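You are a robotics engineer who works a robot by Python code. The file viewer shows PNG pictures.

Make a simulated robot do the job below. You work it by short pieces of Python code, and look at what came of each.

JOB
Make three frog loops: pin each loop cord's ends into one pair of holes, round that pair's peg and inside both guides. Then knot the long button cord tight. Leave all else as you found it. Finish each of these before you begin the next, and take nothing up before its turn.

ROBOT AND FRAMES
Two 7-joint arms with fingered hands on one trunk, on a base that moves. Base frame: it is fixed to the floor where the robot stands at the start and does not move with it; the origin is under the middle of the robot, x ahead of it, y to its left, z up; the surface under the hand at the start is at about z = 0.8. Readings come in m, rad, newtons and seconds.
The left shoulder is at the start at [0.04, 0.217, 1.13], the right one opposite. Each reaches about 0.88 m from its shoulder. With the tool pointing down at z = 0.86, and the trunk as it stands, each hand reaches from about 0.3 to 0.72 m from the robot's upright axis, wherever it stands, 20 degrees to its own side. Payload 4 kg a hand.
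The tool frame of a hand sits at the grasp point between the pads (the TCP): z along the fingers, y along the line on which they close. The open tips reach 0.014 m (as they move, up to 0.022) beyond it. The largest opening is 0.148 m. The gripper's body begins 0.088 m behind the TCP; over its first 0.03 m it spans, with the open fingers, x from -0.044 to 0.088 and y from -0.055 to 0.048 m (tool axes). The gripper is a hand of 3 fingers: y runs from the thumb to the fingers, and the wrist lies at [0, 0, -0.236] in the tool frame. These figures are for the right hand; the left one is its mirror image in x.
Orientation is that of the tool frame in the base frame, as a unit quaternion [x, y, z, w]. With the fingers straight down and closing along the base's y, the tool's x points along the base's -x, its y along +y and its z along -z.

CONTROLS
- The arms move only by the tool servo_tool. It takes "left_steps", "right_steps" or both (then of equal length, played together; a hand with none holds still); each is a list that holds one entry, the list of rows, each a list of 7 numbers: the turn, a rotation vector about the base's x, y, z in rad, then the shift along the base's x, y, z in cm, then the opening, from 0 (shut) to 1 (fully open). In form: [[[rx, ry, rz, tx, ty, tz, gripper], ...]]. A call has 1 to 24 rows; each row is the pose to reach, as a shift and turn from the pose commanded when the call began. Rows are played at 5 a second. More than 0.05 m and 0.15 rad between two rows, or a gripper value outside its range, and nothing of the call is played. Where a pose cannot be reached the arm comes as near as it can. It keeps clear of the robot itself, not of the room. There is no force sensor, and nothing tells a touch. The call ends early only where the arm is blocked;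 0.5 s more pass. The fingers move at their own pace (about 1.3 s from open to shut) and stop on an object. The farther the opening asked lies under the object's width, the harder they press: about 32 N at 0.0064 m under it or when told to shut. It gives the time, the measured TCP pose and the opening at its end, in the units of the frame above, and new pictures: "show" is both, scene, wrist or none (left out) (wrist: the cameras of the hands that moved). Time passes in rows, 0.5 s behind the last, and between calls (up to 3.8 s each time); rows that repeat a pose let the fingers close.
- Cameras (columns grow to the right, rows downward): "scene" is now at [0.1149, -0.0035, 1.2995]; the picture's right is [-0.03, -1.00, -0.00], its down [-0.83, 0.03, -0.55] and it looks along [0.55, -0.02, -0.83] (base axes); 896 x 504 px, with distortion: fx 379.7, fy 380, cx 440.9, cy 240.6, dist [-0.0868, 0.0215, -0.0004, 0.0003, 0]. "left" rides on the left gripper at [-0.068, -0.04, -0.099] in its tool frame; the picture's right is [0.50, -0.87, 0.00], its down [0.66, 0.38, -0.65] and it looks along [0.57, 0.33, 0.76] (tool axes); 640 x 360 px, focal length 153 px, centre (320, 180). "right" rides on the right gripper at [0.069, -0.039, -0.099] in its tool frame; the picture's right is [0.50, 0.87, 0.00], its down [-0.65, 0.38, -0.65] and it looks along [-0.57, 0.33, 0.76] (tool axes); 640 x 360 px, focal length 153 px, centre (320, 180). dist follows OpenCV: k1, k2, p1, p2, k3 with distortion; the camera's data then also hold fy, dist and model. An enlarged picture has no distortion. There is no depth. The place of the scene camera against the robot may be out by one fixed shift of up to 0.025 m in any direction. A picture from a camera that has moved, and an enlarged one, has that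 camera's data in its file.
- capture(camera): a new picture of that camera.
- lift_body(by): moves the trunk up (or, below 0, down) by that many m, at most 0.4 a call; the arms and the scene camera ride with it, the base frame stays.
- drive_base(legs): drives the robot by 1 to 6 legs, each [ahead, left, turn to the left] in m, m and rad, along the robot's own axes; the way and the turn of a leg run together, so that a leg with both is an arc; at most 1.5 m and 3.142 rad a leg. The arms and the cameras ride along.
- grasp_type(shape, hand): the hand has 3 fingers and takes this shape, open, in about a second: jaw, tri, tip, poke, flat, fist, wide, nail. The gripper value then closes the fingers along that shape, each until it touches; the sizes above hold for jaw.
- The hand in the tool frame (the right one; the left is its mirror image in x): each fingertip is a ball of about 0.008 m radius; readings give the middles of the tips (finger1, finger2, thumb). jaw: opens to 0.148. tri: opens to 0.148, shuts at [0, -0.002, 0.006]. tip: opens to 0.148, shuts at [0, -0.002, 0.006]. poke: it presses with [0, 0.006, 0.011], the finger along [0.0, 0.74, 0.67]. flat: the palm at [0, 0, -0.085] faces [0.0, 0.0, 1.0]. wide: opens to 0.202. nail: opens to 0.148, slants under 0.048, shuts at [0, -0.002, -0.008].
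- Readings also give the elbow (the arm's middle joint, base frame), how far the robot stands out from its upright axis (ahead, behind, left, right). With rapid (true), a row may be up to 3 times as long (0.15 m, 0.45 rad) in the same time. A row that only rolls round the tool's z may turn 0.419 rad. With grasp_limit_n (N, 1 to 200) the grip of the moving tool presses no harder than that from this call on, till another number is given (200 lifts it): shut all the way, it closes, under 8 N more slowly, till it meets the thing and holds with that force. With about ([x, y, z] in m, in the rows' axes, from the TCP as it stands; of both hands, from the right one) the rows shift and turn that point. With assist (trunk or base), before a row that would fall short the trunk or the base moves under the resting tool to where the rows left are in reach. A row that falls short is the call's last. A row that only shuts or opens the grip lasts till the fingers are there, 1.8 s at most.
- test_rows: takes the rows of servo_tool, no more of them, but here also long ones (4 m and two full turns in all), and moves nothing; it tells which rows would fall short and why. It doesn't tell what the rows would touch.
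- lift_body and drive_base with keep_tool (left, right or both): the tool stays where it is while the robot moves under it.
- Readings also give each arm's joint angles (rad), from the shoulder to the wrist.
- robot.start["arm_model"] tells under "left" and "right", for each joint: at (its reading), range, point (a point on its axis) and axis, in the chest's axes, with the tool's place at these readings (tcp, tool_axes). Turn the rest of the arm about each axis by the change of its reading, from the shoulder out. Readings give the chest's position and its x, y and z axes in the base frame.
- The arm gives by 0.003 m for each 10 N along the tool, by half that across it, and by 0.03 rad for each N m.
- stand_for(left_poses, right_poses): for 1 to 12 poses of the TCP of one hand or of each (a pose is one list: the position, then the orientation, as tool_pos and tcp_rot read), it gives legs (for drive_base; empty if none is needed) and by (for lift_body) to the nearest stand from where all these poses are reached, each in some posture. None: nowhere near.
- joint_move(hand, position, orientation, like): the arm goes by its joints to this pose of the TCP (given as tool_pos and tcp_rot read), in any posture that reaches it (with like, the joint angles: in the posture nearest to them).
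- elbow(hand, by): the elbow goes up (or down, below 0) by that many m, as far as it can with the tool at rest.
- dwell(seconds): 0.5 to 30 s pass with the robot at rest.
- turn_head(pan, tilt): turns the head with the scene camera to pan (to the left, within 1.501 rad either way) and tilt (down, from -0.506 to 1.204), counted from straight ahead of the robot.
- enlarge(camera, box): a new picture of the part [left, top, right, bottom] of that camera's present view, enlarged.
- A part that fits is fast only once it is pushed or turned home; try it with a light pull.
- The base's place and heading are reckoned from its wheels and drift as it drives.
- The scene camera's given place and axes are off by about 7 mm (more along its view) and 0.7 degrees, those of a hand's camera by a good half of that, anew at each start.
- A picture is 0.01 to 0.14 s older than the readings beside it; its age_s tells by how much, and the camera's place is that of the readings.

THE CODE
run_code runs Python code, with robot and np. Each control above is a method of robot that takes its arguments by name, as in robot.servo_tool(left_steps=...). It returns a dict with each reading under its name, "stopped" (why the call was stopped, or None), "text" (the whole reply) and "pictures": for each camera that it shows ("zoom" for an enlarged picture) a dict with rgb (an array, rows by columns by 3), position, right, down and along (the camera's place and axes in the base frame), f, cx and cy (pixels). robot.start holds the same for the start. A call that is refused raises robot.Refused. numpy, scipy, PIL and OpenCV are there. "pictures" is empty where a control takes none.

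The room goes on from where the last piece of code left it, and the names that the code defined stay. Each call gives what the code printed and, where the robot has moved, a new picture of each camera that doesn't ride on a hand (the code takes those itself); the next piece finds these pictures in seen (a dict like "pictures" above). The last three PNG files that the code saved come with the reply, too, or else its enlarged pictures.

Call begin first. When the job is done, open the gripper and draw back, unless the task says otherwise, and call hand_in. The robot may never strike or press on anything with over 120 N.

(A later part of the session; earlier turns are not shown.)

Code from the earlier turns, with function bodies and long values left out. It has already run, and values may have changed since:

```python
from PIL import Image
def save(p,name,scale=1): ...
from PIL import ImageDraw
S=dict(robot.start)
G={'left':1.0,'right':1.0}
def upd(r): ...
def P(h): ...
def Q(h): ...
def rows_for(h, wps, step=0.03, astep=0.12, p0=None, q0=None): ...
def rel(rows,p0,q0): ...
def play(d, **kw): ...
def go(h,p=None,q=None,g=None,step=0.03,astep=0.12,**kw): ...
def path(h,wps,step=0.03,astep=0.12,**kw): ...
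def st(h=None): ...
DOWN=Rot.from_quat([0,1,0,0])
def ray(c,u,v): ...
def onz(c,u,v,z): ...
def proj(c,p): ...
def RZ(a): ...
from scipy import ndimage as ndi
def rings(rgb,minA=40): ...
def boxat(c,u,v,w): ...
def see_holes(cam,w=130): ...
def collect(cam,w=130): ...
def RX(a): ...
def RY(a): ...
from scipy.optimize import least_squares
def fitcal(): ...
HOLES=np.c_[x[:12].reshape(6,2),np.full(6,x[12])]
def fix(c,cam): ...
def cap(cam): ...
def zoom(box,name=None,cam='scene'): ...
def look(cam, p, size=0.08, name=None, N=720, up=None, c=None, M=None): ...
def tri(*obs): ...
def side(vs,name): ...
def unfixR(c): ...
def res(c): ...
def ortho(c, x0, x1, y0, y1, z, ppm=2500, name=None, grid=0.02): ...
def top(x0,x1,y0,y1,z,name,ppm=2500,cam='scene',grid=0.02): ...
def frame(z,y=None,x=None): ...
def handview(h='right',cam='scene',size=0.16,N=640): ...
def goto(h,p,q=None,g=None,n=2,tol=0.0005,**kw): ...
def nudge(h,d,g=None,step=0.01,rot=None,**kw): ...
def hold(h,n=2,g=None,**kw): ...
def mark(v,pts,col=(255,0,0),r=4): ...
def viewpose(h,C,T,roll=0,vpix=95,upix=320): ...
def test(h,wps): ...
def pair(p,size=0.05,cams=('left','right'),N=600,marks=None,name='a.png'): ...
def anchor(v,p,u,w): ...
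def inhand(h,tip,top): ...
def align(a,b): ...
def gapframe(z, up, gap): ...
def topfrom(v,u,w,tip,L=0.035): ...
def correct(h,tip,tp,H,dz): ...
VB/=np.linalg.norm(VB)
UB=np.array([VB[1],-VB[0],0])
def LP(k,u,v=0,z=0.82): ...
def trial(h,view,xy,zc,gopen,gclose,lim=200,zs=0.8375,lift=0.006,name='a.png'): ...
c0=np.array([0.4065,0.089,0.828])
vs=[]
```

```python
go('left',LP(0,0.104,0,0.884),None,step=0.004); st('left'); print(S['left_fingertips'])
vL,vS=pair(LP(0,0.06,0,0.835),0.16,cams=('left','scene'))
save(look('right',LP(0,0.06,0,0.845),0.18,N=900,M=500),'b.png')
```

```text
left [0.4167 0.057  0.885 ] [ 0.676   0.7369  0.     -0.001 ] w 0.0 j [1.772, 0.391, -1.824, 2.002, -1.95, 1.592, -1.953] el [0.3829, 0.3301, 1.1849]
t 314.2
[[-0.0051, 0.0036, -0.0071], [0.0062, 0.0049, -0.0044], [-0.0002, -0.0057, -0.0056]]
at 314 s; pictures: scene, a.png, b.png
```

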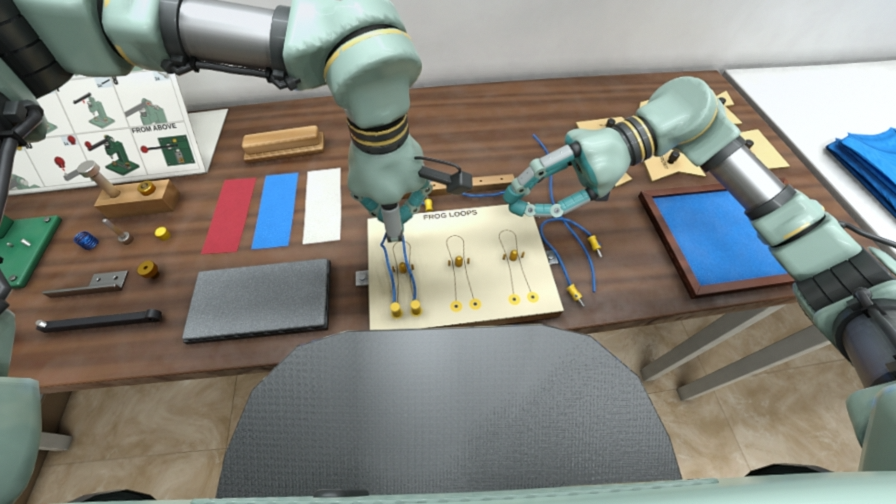

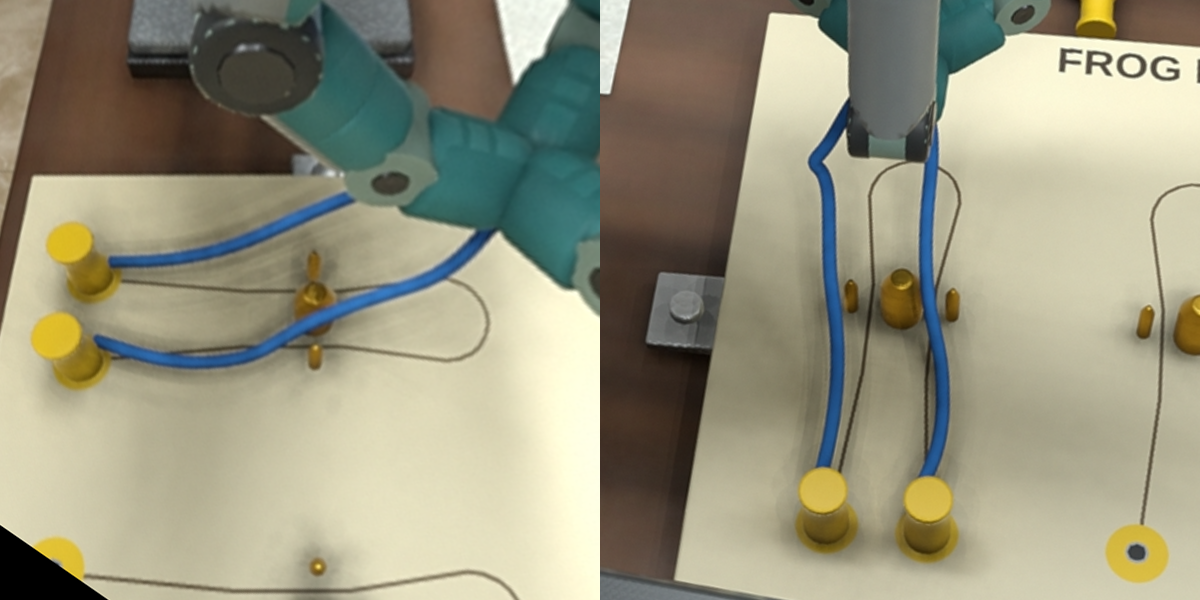

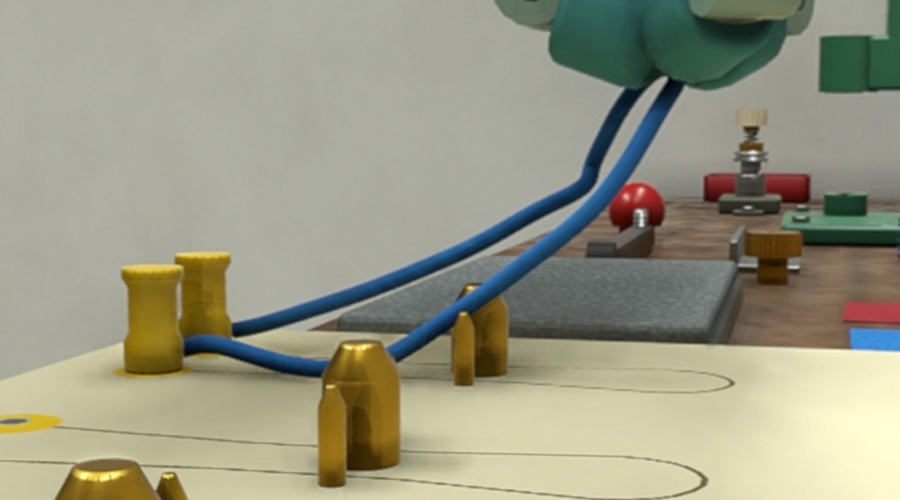

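```python
nudge('left',UB*0.009-VB*0.003+[0,0,-0.005],step=0.002); st('left'); print(S['left_fingertips'])
vL,vS=pair(LP(0,0.06,0,0.835),0.16,cams=('left','scene'))
save(look('right',LP(0,0.06,0,0.845),0.18,N=900,M=500),'b.png')
```

```text
left [0.4259 0.053  0.8806] [ 0.676   0.7369  0.     -0.001 ] w 0.0 j [1.763, 0.379, -1.831, 1.965, -1.95, 1.585, -1.974] el [0.3853, 0.3271, 1.1833]
t 315.8
[[-0.0051, 0.0036, -0.0071], [0.0062, 0.0049, -0.0044], [-0.0002, -0.0057, -0.0056]]
at 316 s; pictures: scene, a.png, b.png
```

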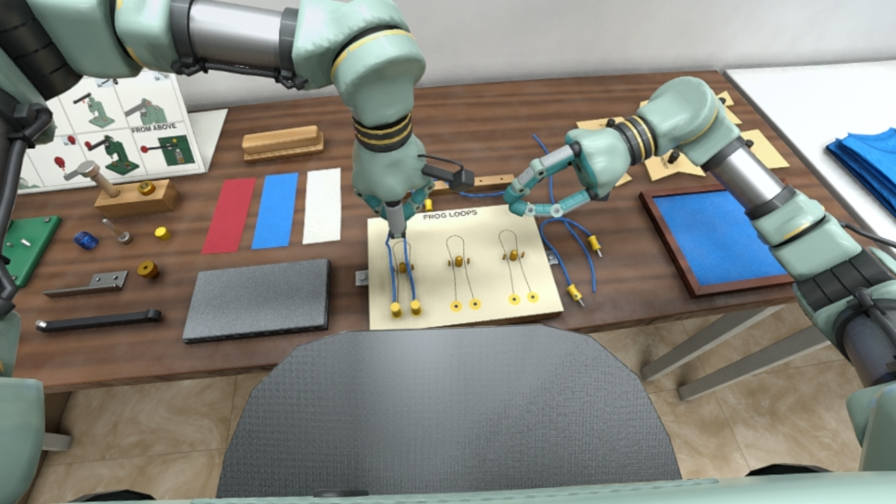

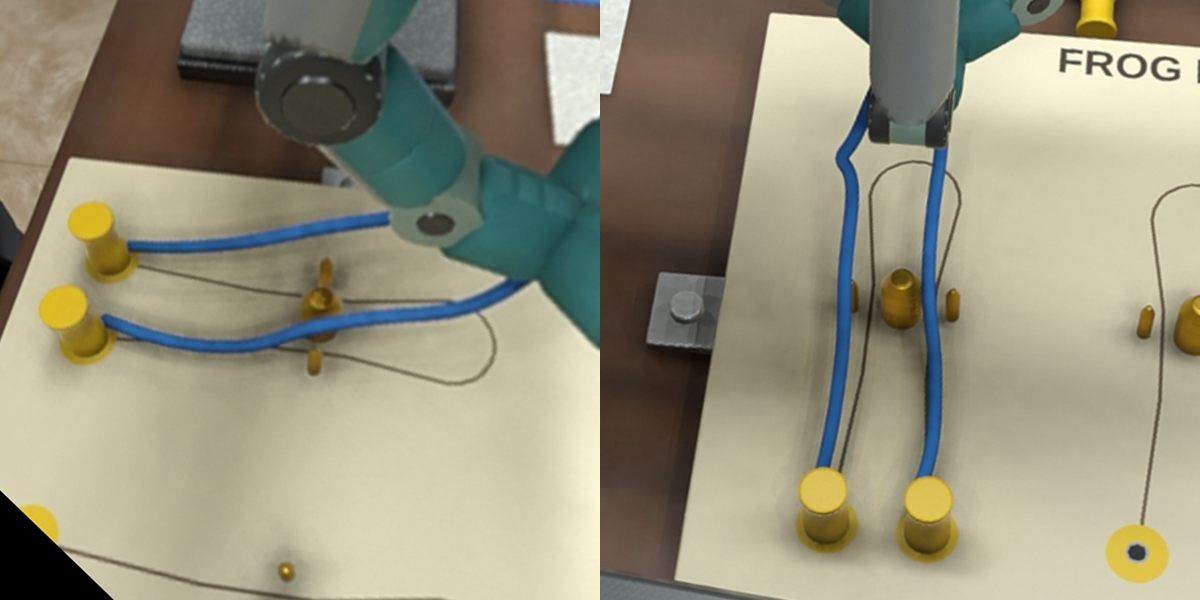

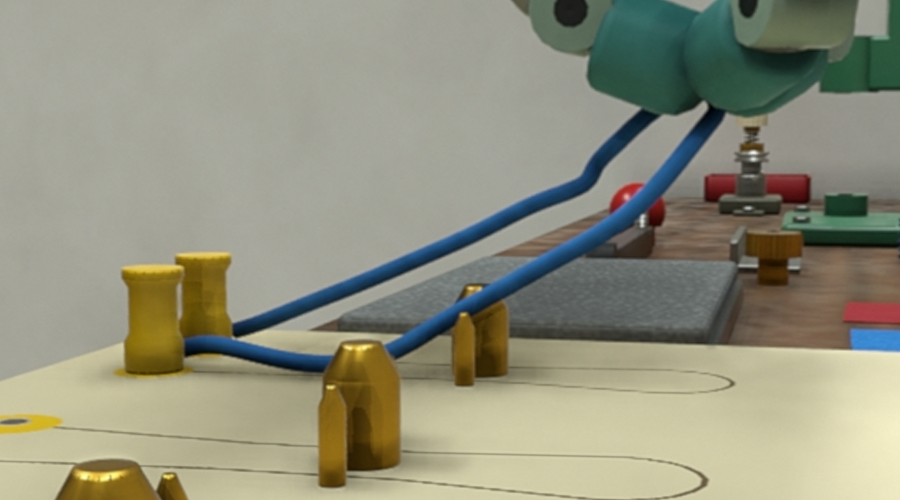

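```python
p0=P('left')
path('left',[(p0+UB*0.0045+[0,0,-0.010],None,0),(p0+UB*0.0045-VB*0.009+[0,0,-0.011],None,0)],step=0.002); st('left')
vL,vS=pair(LP(0,0.06,0,0.835),0.16,cams=('left','scene'))
save(look('right',LP(0,0.06,0,0.845),0.18,N=900,M=500),'b.png')
```

```text
left [0.4324 0.0444 0.8699] [ 0.676   0.7369  0.     -0.001 ] w 0.0 j [1.74, 0.351, -1.84, 1.927, -1.96, 1.571, -1.976] el [0.388, 0.3154, 1.1729]
t 318.6
at 319 s; pictures: scene, a.png, b.png
```

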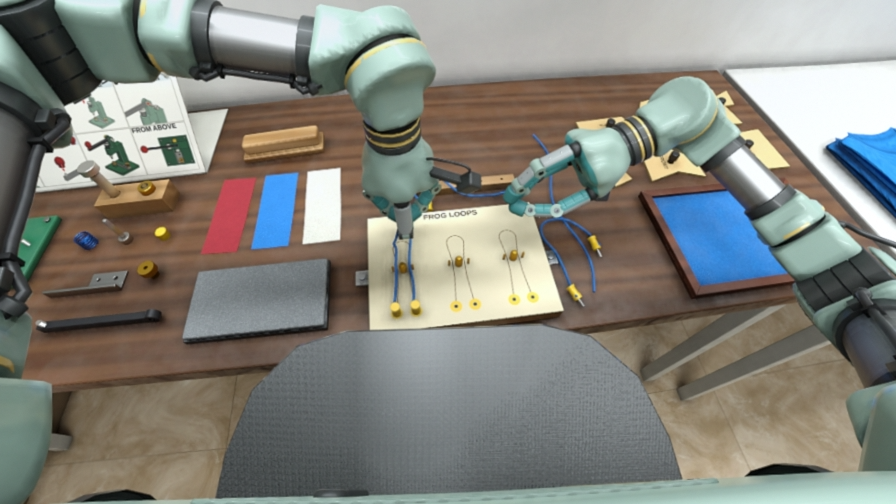

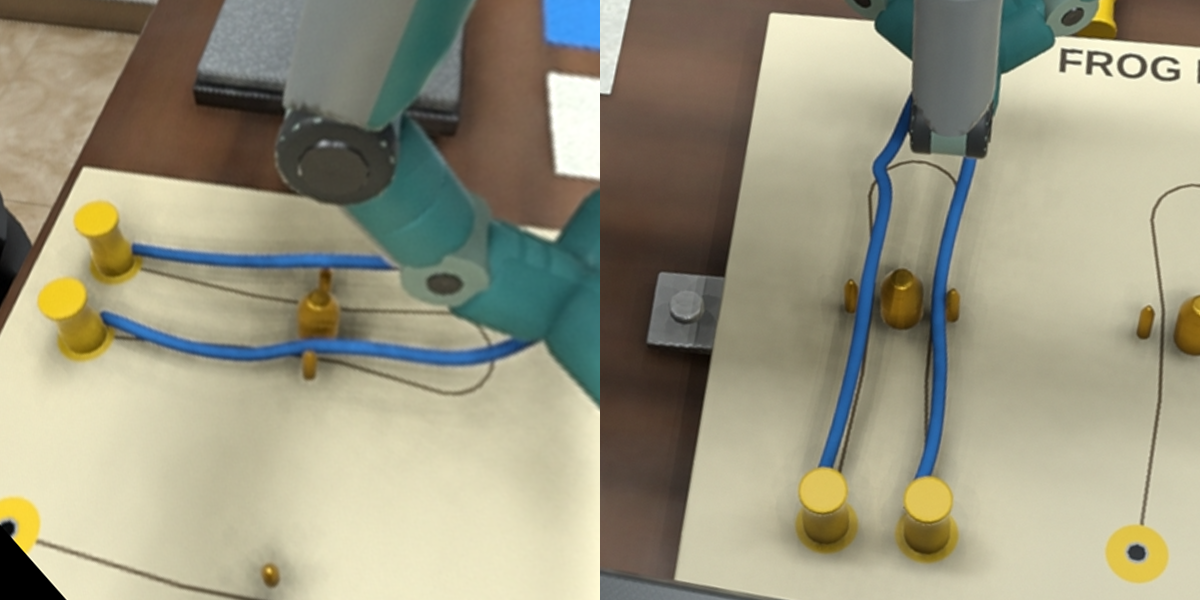

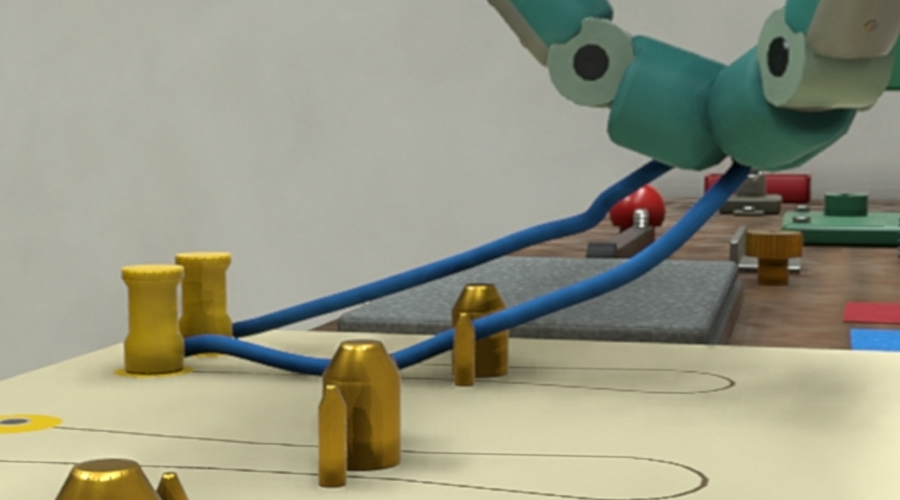

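```python
p0=P('left')
path('left',[(p0+UB*0.0045+[0,0,-0.015],None,0),(p0+UB*0.0065+VB*0.002+[0,0,-0.029],None,0),(p0+UB*0.0065+VB*0.010+[0,0,-0.043],None,0)],step=0.003); st('left')
vL,vS=pair(LP(0,0.06,0,0.835),0.16,cams=('left','scene'))
save(look('right',LP(0,0.06,0,0.845),0.18,N=900,M=500),'b.png')
```

```text
left [0.4373 0.0561 0.8275] [ 0.676   0.7369  0.     -0.001 ] w 0.0 j [1.669, 0.368, -1.89, 1.909, -2.023, 1.51, -1.967] el [0.3893, 0.3202, 1.1492]
t 322.3
at 322 s; pictures: scene, a.png, b.png
```

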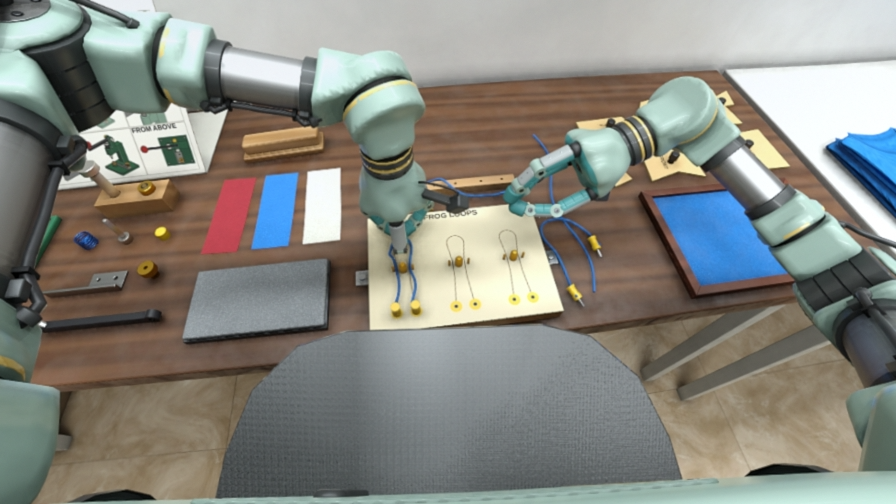

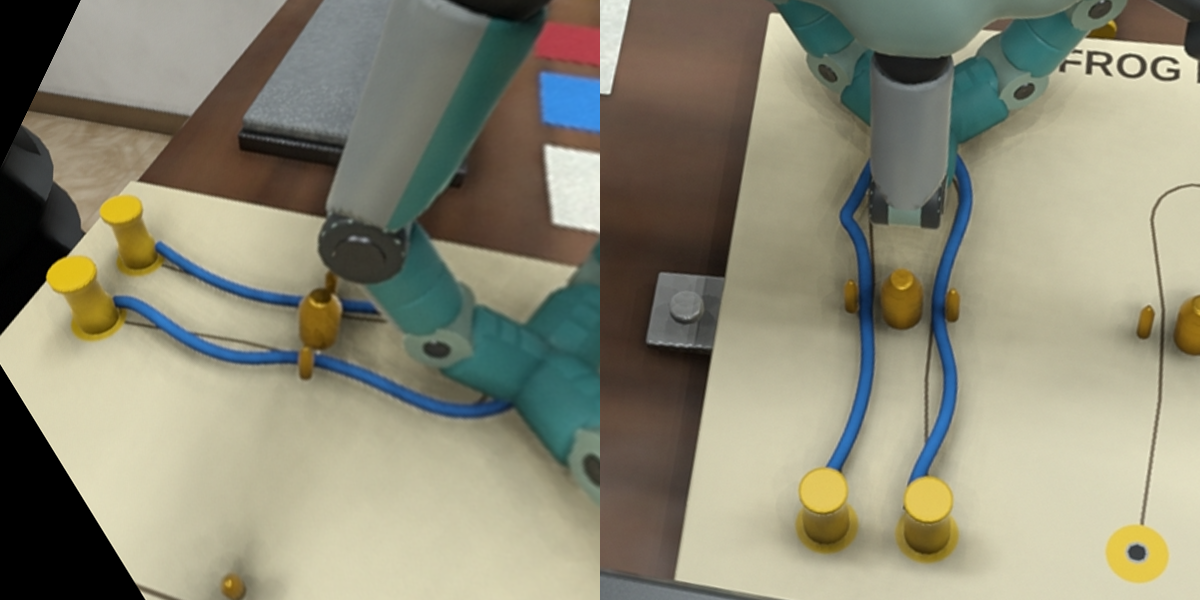

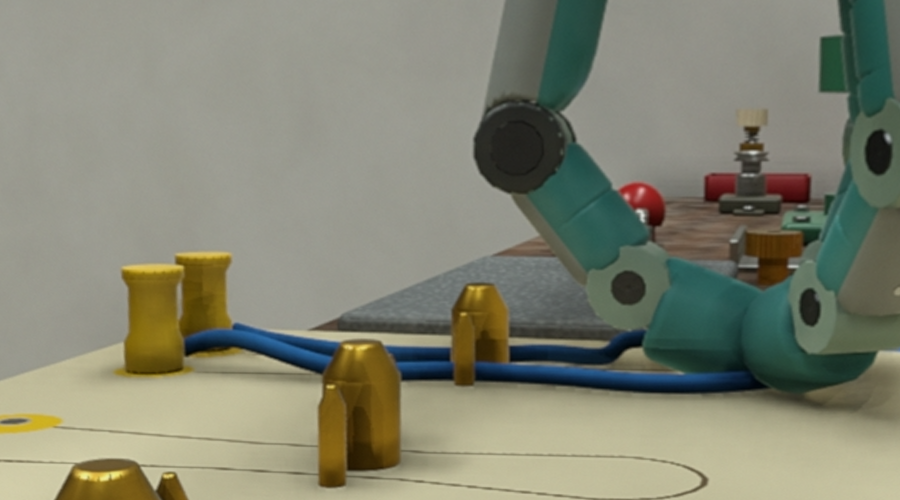

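```python
hold('left',4,0.075)
nudge('left',[0,0,0.02],step=0.004); nudge('left',[0,0.0,0.04],step=0.015)
save(look('right',LP(0,0.06,0,0.83),0.18,N=900,M=400),'b.png')
go('left',[0.42,0.20,0.97],RZ(0)*DOWN)
go('right',P('right')+[-0.02,-0.1,0.07])
_=top(0.29,0.62,-0.2,0.13,0.822,'a.png',ppm=2800)
```

```text
at 332 s; pictures: scene, b.png, a.png
```

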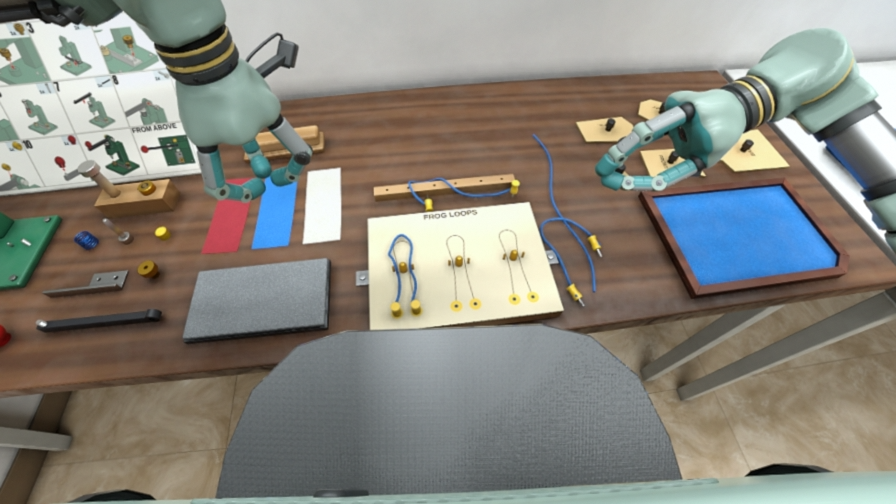

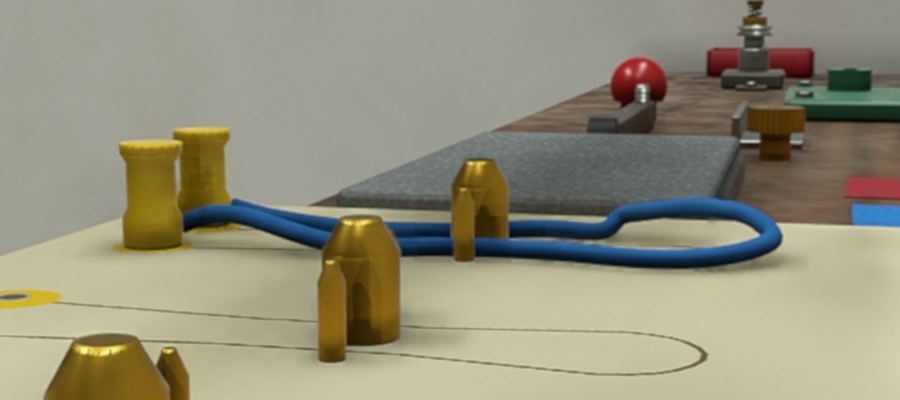

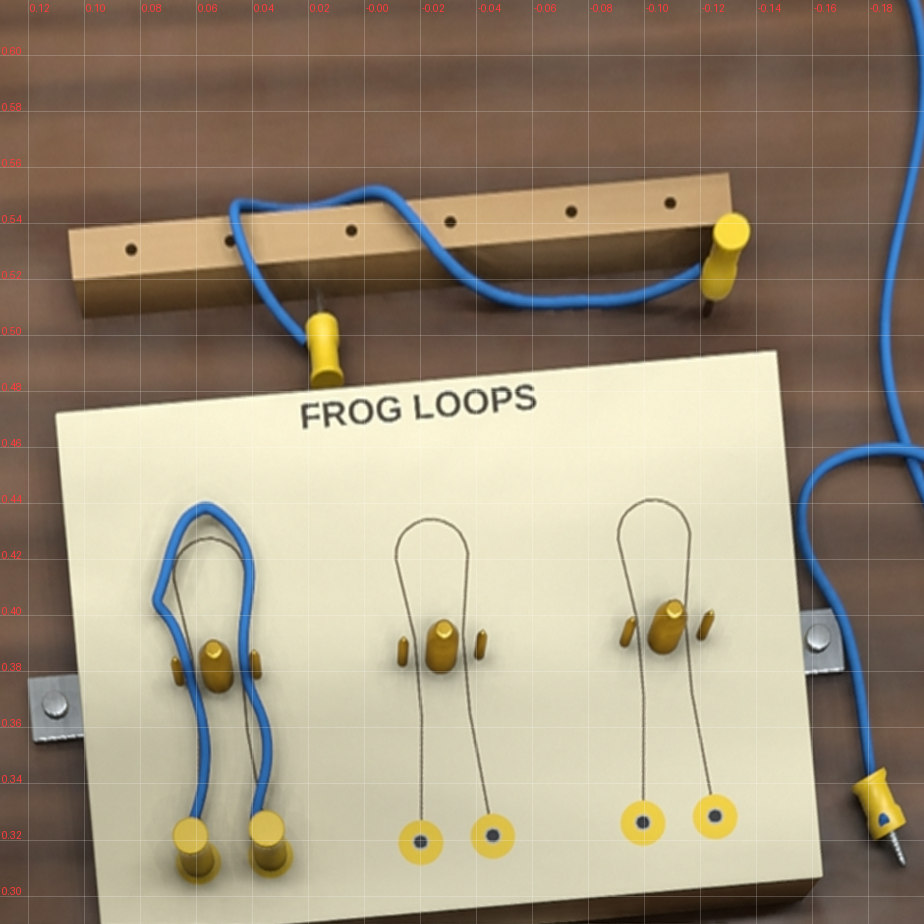

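```python
pd_=np.array([0.5278,-0.1283,0.8328])
go('right',[0.48,-0.17,0.94],RZ(90)*DOWN,0.16)
goto('right',pd_+[0,0,0.028],RZ(90)*DOWN,0.15,n=1); hold('right'); st('right')
v1,v2=pair(pd_,0.08,cams=('right','scene'),marks=[pd_,P('right')])
```

```text
right [ 0.5266 -0.1281  0.8606] [ 0.7071 -0.7071  0.      0.    ] w 0.0226 j [1.414, 0.496, -1.405, 1.62, -2.396, 2.046, 0.421] el [0.3723, -0.3638, 1.0752]
t 337.2
at 337 s; pictures: scene, a.png
```

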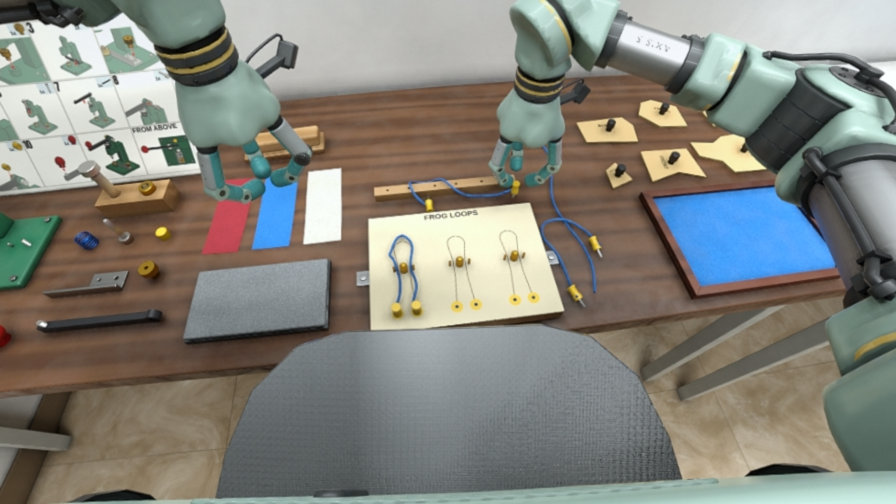

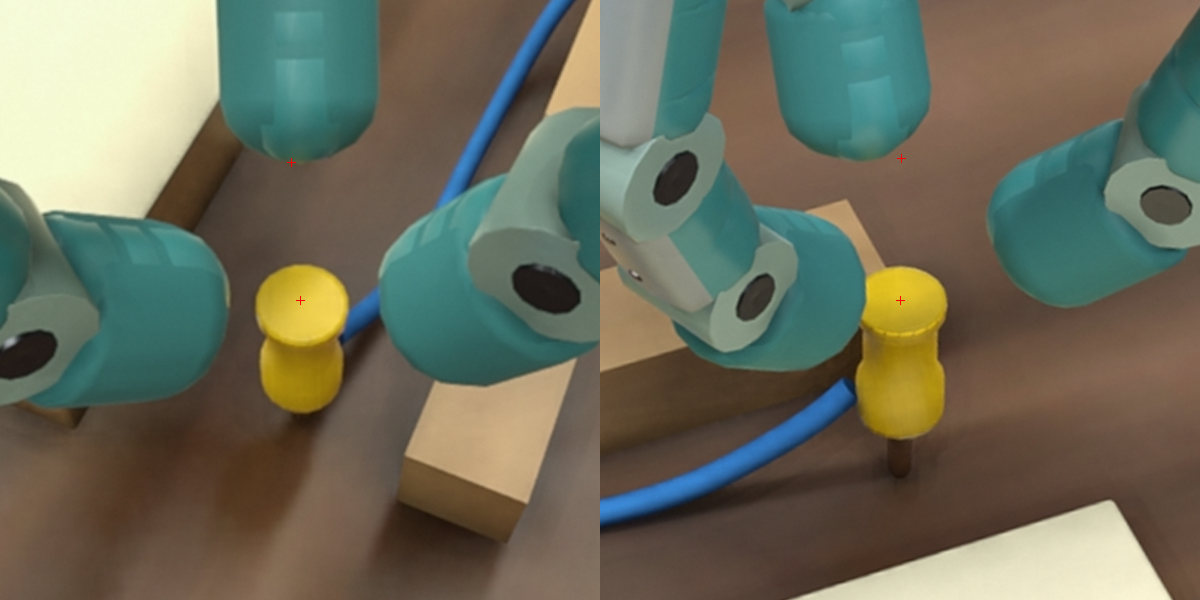

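```python
nudge('right',[0.0007,-0.0004,0.8335-P('right')[2]],step=0.006); st('right')
v1=look('right',pd_,0.08,N=500)
hold('right',4,0.0,grasp_limit_n=12); st('right'); print(S['right_fingertips'])
nudge('right',[0,0,0.045],step=0.008); st('right')
v2=look('right',P('right'),0.08,N=500)
side([v1,v2],'a.png')
```

```text
right [ 0.5292 -0.1301  0.832 ] [ 0.7071 -0.7071  0.      0.    ] w 0.0226 j [1.363, 0.489, -1.414, 1.602, -2.417, 1.997, 0.433] el [0.3686, -0.3617, 1.0574]
t 338.7
right [ 0.5291 -0.1301  0.8318] [ 0.7071 -0.7071  0.      0.    ] w 0.0037 j [1.363, 0.489, -1.414, 1.602, -2.417, 1.997, 0.433] el [0.3686, -0.3617, 1.0574]
t 340.3
[[0.0084, 0.0041, 0.0048], [-0.0076, 0.0041, 0.0054], [0.0003, -0.0076, 0.0048]]
right [ 0.5294 -0.1317  0.8781] [ 0.7071 -0.7071  0.     -0.001 ] w 0.0037 j [1.456, 0.497, -1.41, 1.621, -2.37, 2.065, 0.412] el [0.3735, -0.3653, 1.0898]
t 342.0
at 342 s; pictures: scene, a.png
```

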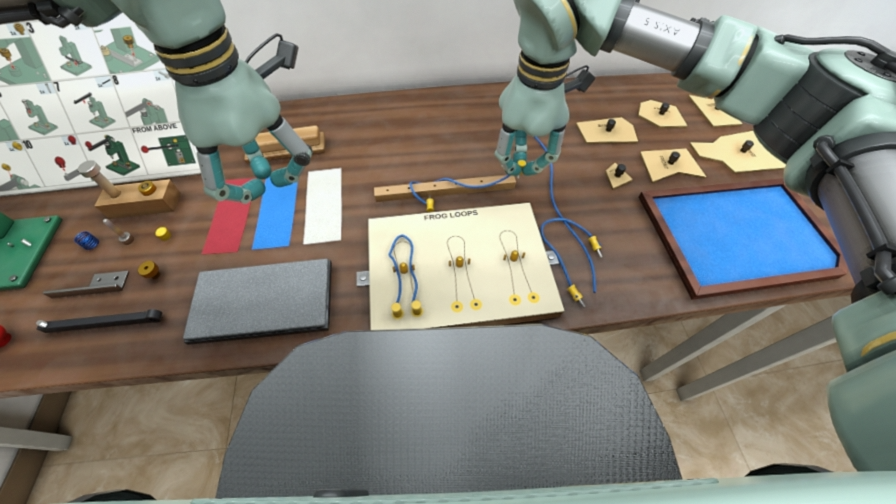

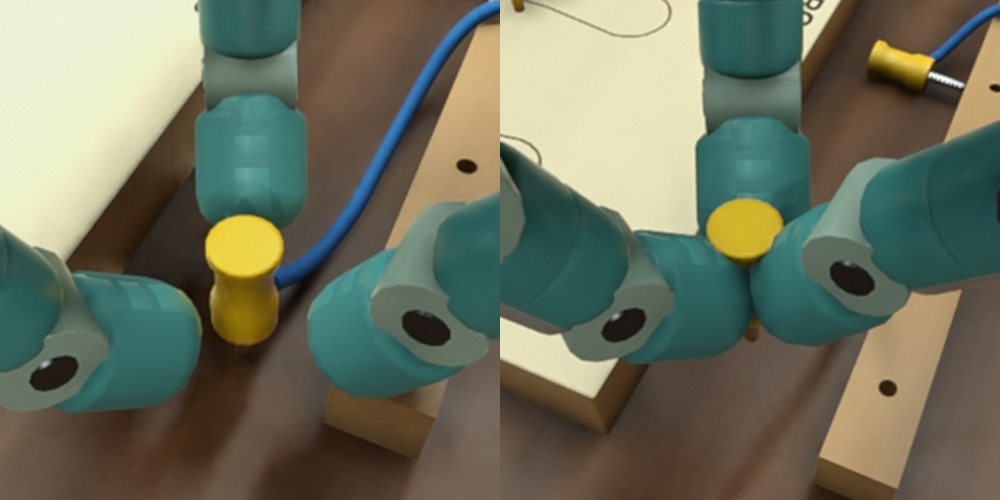

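```python
H=HOLES[3]; qa=RZ(35)*DOWN
path('right',[([0.51,-0.09,0.925],RZ(80)*DOWN,0),([0.42,-0.06,0.925],RZ(55)*DOWN,0),([0.345,-0.047,0.89],qa,0)],step=0.015)
upd(robot.grasp_type(shape='jaw',hand='left')); G['left']=1; hold('left',2,0.0)
pV,qV=viewpose('left',[0.375,0.21,0.885],H+[0,0,.01],-10)
path('left',[(pV+[0,0.04,.05],qV,0),(pV,qV,0)]); st('left')
goto('right',H+[0,0,0.0405],qa,step=0.008,n=1); st('right')
vL,vR=pair(H+[0,0,0.02],0.06,marks=[H,P('right')])
```

```text
left [0.3612 0.0859 0.9193] [ 0.7132 -0.4351  0.1711  0.5222] w 0.0001 j [1.171, 1.035, -1.417, 2.065, -1.019, 0.958, 0.747] el [0.2381, 0.5125, 1.0435]
t 359.1
right [ 0.3223 -0.045   0.8622] [-0.3     0.9539 -0.001  -0.001 ] w 0.0037 j [1.312, 0.34, -1.381, 2.299, -2.515, 2.278, 2.058] el [0.3844, -0.3097, 1.0368]
t 361.6
at 363 s; pictures: scene, a.png
```

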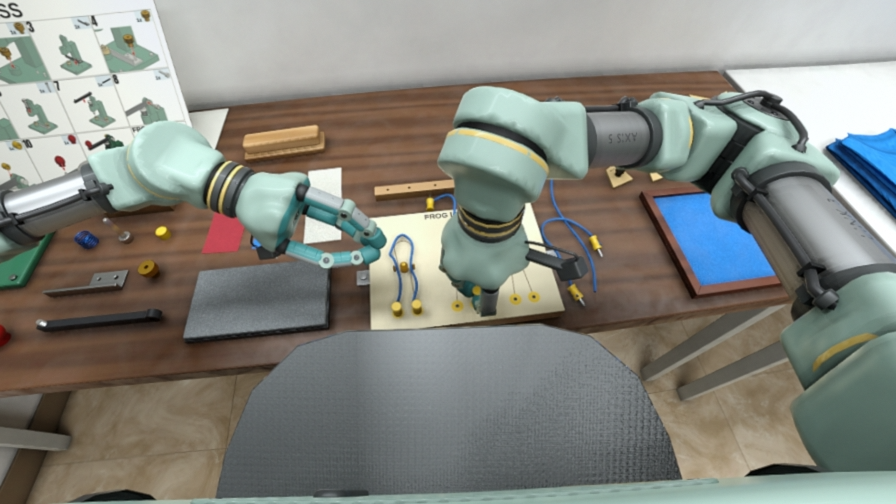

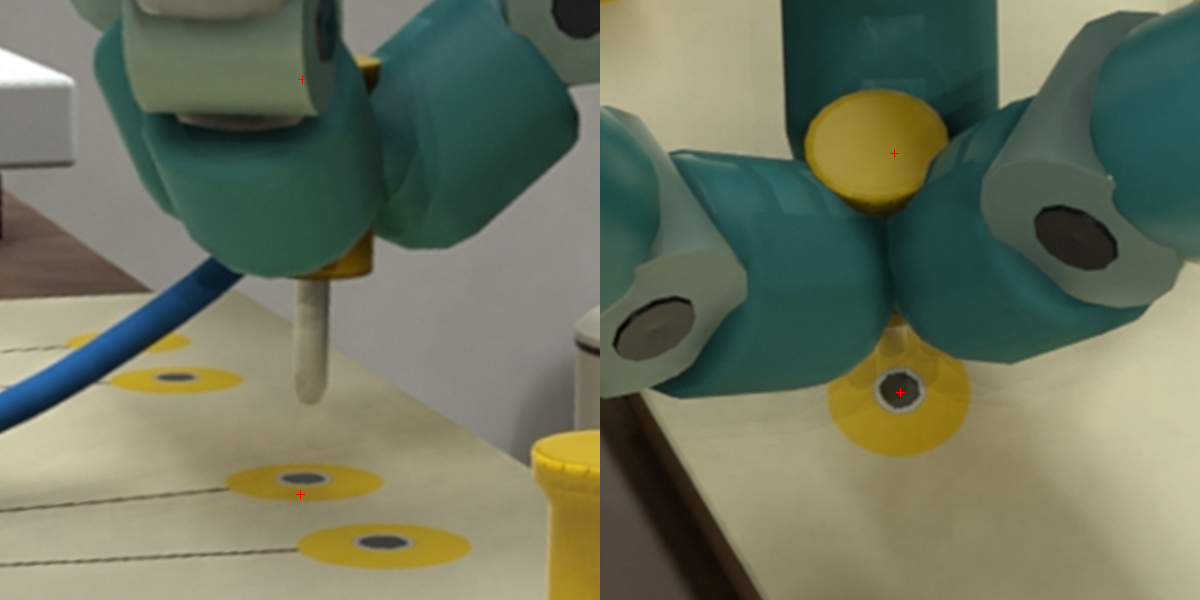

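```python
aL=anchor(vL,H,303,478); aR=anchor(vR,H,299,389)
tip,e=tri((aL,310,402),(aR,294,346)); print(tip-H,e)
tp=topfrom(aR,277,146,tip); print(tp-tip)
correct('right',tip,tp,H,0.0022)
vL,vR=pair(H+[0,0,0.02],0.06,marks=[H,P('right')])
```

```text
[-0.0003  0.0011  0.0081] [0.2, 0.2]
[-0.0012  0.0002  0.035 ]
turn 1.9 shift [ 0.0014 -0.0013 -0.0059]
at 369 s; pictures: scene, a.png
```

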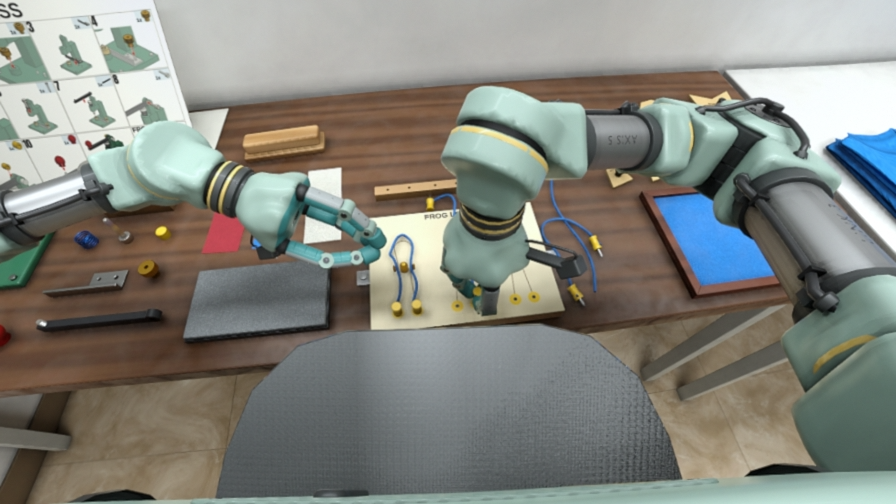

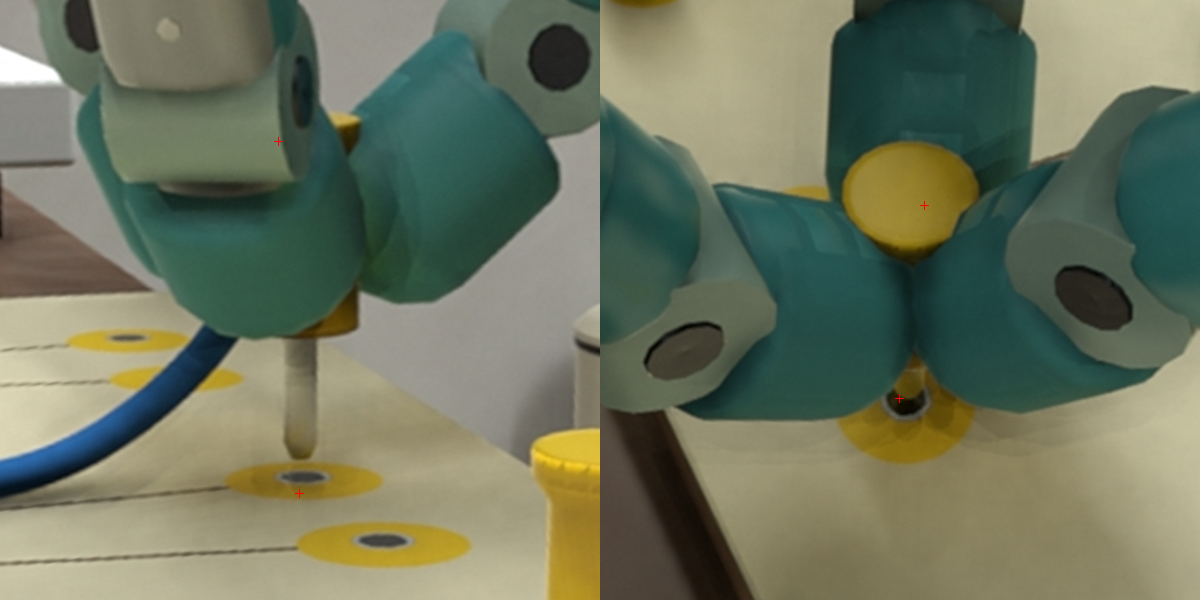

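```python
aL=anchor(vL,H,303,477); aR=anchor(vR,H,305,402)
tip,e=tri((aL,300,458),(aR,308,388)); d=tip-H; print(d,e)
nudge('right',[-d[0],-d[1],-0.0005])
nudge('right',[0,0,-0.0065],step=0.002); st('right')
vL,vR=pair(H+[0,0,0.02],0.06,marks=[H,P('right')])
```

```text
[0.0005 0.0004 0.0021] [0.1, 0.1]
right [ 0.325  -0.0469  0.8505] [-0.2999  0.9538  0.007  -0.014 ] w 0.0038 j [1.283, 0.36, -1.386, 2.274, -2.51, 2.248, 2.032] el [0.3795, -0.319, 1.0288]
t 374.2
at 374 s; pictures: scene, a.png
```

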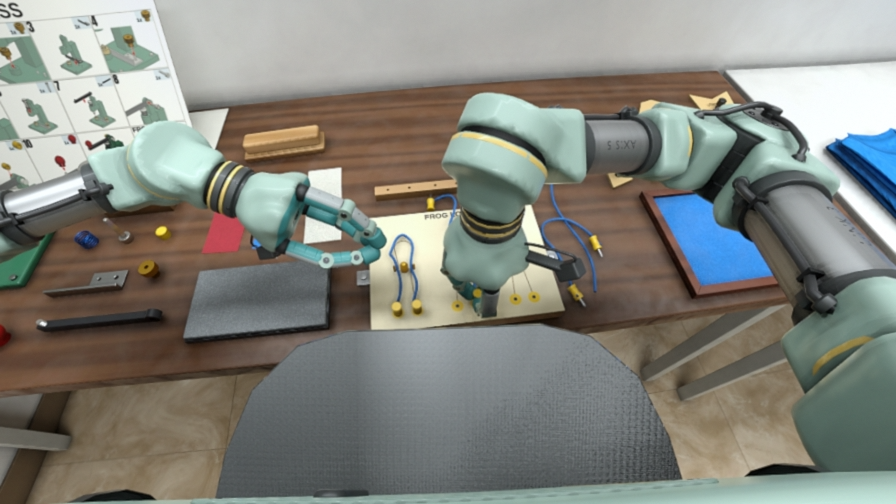

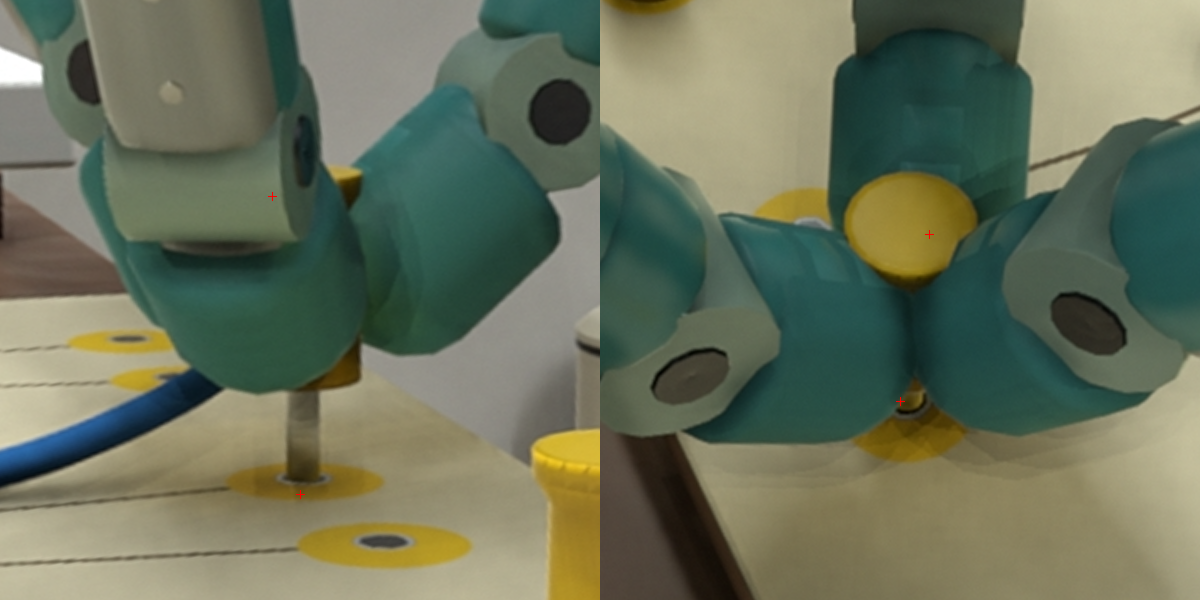

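```python
def seat(h,view,H,depth,gopen=0.11):
    vs=[]
    nudge(h,[0,0,-depth],step=0.002); z0=P(h)[2]; vs.append(look(view,H+[0,0,0.012],0.04,N=400))
    nudge(h,[0,0,0.005],step=0.001); z1=P(h)[2]; vs.append(look(view,H+[0,0,0.012],0.04,N=400))
    nudge(h,[0,0,-0.005],step=0.002); z2=P(h)[2]
    nudge(h,[0,0,0.003],step=0.002)
    hold(h,3,gopen); z3=P(h)[2]
    nudge(h,[0,0,0.04],step=0.01); vs.append(look(view,H+[0,0,0.012],0.04,N=400))
    print(z0,z1,z2,z3); side(vs,'b.png')
seat('right','left',H,0.013)
go('right',[0.40,-0.2,0.97],RZ(35)*DOWN)
go('left',P('left')+[0,0.08,0.04])
zS=top(0.29,0.58,-0.16,0.13,0.822,'a.png',ppm=2800)
```

```text
0.8404 0.8408 0.8406 0.8394
at 385 s; pictures: scene, b.png, a.png
```

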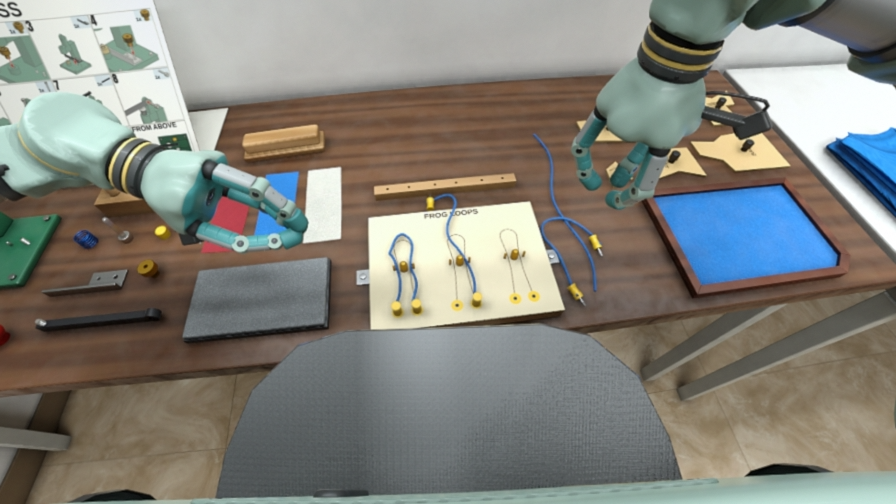

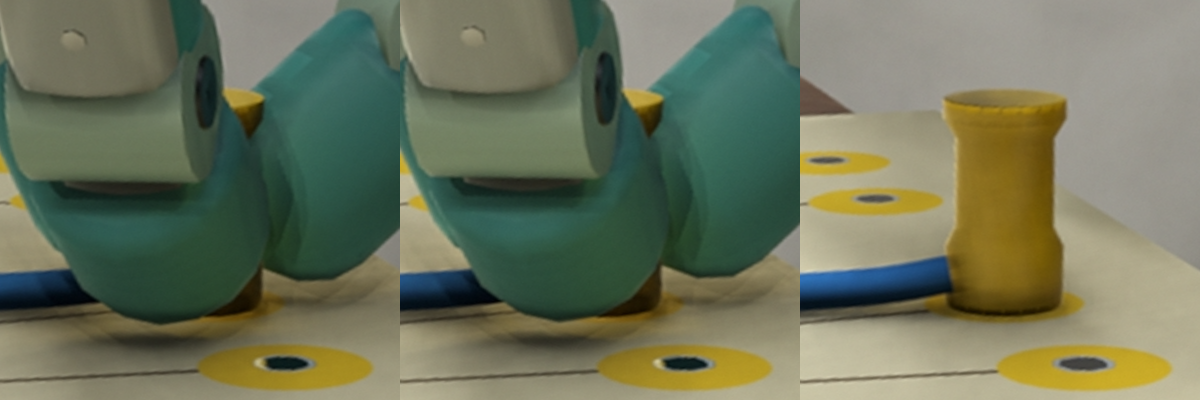

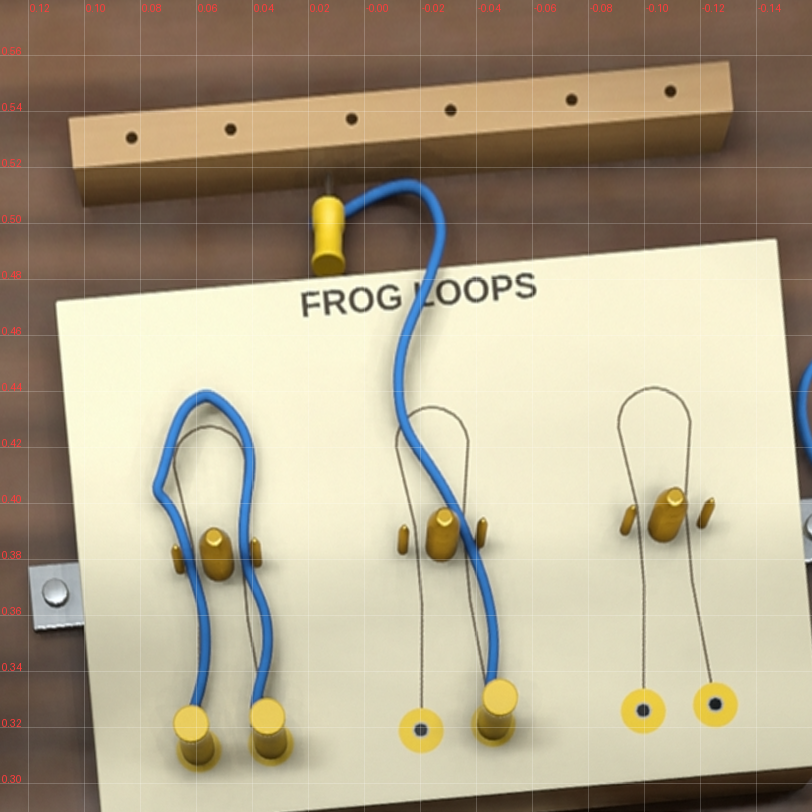

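```python
def blue(rgb):
    im=rgb.astype(float); R,Gc,B=im[...,0],im[...,1],im[...,2]
    return (B>Gc*1.17)&(B>R*1.6)&(B>45)
def resample(C,n=None,ds=None):
    s=np.r_[0,np.cumsum(np.linalg.norm(np.diff(C,axis=0),axis=1))]
    n=n or max(3,int(round(s[-1]/ds))+1); t=np.linspace(0,s[-1],n)
    return np.c_[[np.interp(t,s,C[:,i]) for i in range(C.shape[1])]].T
def arclen(C): return np.r_[0,np.cumsum(np.linalg.norm(np.diff(C,axis=0),axis=1))]
def projN(c,C):
    d=C-c['position']; z=d@c['along']; return np.c_[c['cx']+c['f']*(d@c['right'])/z,c['cy']+c['f']*(d@c['down'])/z],z
def fitcord(C0,views,ds=0.005,sm=1.0,zmin=None,it=3,scale=0.003):
    # snake fit of a 3D polyline to the blue centre lines in the (undistorted) views
    F=[]
    for v in views:
        m=blue(v['rgb']); m=ndi.binary_opening(m,iterations=1)
        F.append(ndi.gaussian_filter(ndi.distance_transform_edt(~m)-ndi.distance_transform_edt(m),1.0))
    C=resample(np.array(C0,float),ds=ds)
    for k in range(it):
        Ci=C.copy(); T=np.gradient(C,axis=0); T/=np.linalg.norm(T,axis=1)[:,None]
        def res(x):
            X=x.reshape(-1,3); out=[]
            for v,f in zip(views,F):
                uv,z=projN(v,X); H_,W_=f.shape; ok=(uv[:,0]>1)&(uv[:,0]<W_-2)&(uv[:,1]>1)&(uv[:,1]<H_-2)
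                d=ndi.map_coordinates(f,[uv[:,1],uv[:,0]],order=1,mode='nearest')*z/v['f']+0.0021
                d=np.maximum(d,0); out.append(ok*np.sqrt(np.log1p((d/scale)**2))*scale/0.0007)
            out.append((sm*np.diff(X,2,axis=0)/0.0015).ravel())
            out.append(((X-Ci)*T).sum(1)/0.001); out.append(((X-Ci)/0.02).ravel())
            if zmin is not None: out.append(np.minimum(X[:,2]-zmin,0)/0.0005)
            return np.concatenate(out)
        C=least_squares(res,C.ravel(),x_scale=1e-3,diff_step=None,max_nfev=25).x.reshape(-1,3); C=resample(C,ds=ds)
    return C
def drawc(v,C,col=(255,0,0),every=4):
    im=Image.fromarray(v['rgb']); d=ImageDraw.Draw(im); uv,_=projN(v,C)
    for i,(u,w) in enumerate(uv):
        d.ellipse([u-1.5,w-1.5,u+1.5,w+1.5],fill=col)
        if i%every==0: d.text((u+5,w-5),str(i),fill=(255,255,255))
    v=dict(v); v['rgb']=np.array(im); return v
go('left',[0.47,0.06,0.93],RZ(90)*DOWN,0.5)
go('left',[0.47,0.01,0.89],RZ(100)*DOWN,0.6)
c0=[0.49,-0.01,0.815]
vL=look('left',c0,0.14,N=650); 
go('left',[0.45,0.10,0.92],RZ(100)*DOWN,0.6)
vS=look('scene',c0,0.14,N=650)
C0=[[0.515,0.008,0.804],[0.527,-0.015,0.808],[0.508,-0.028,0.817],[0.478,-0.021,0.823],[0.445,-0.012,0.823],[0.42,-0.017,0.823]]
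C=fitcord(C0,[vL,vS]); print(np.c_[np.arange(len(C)),C][::2])
side([drawc(vL,C),drawc(vS,C)],'a.png')
```

```text
[[ 0.      0.5227  0.0057  0.8016]
 [ 2.      0.5269 -0.0032  0.8027]
 [ 4.      0.5269 -0.0123  0.8066]
 [ 6.      0.5219 -0.0198  0.8107]
 [ 8.      0.514  -0.0255  0.8128]
 [10.      0.5046 -0.0275  0.8154]
 [12.      0.4953 -0.0269  0.8191]
 [14.      0.4861 -0.0249  0.8225]
 [16.      0.4768 -0.0224  0.8254]
 [18.      0.4676 -0.0191  0.8274]
 [20.      0.4583 -0.0154  0.8277]
 [22.      0.4487 -0.0128  0.8265]
 [24.      0.439  -0.0122  0.8243]
 [26.      0.4294 -0.0141  0.8223]
 [28.      0.4206 -0.0188  0.8214]]
at 391 s; pictures: scene, a.png
```

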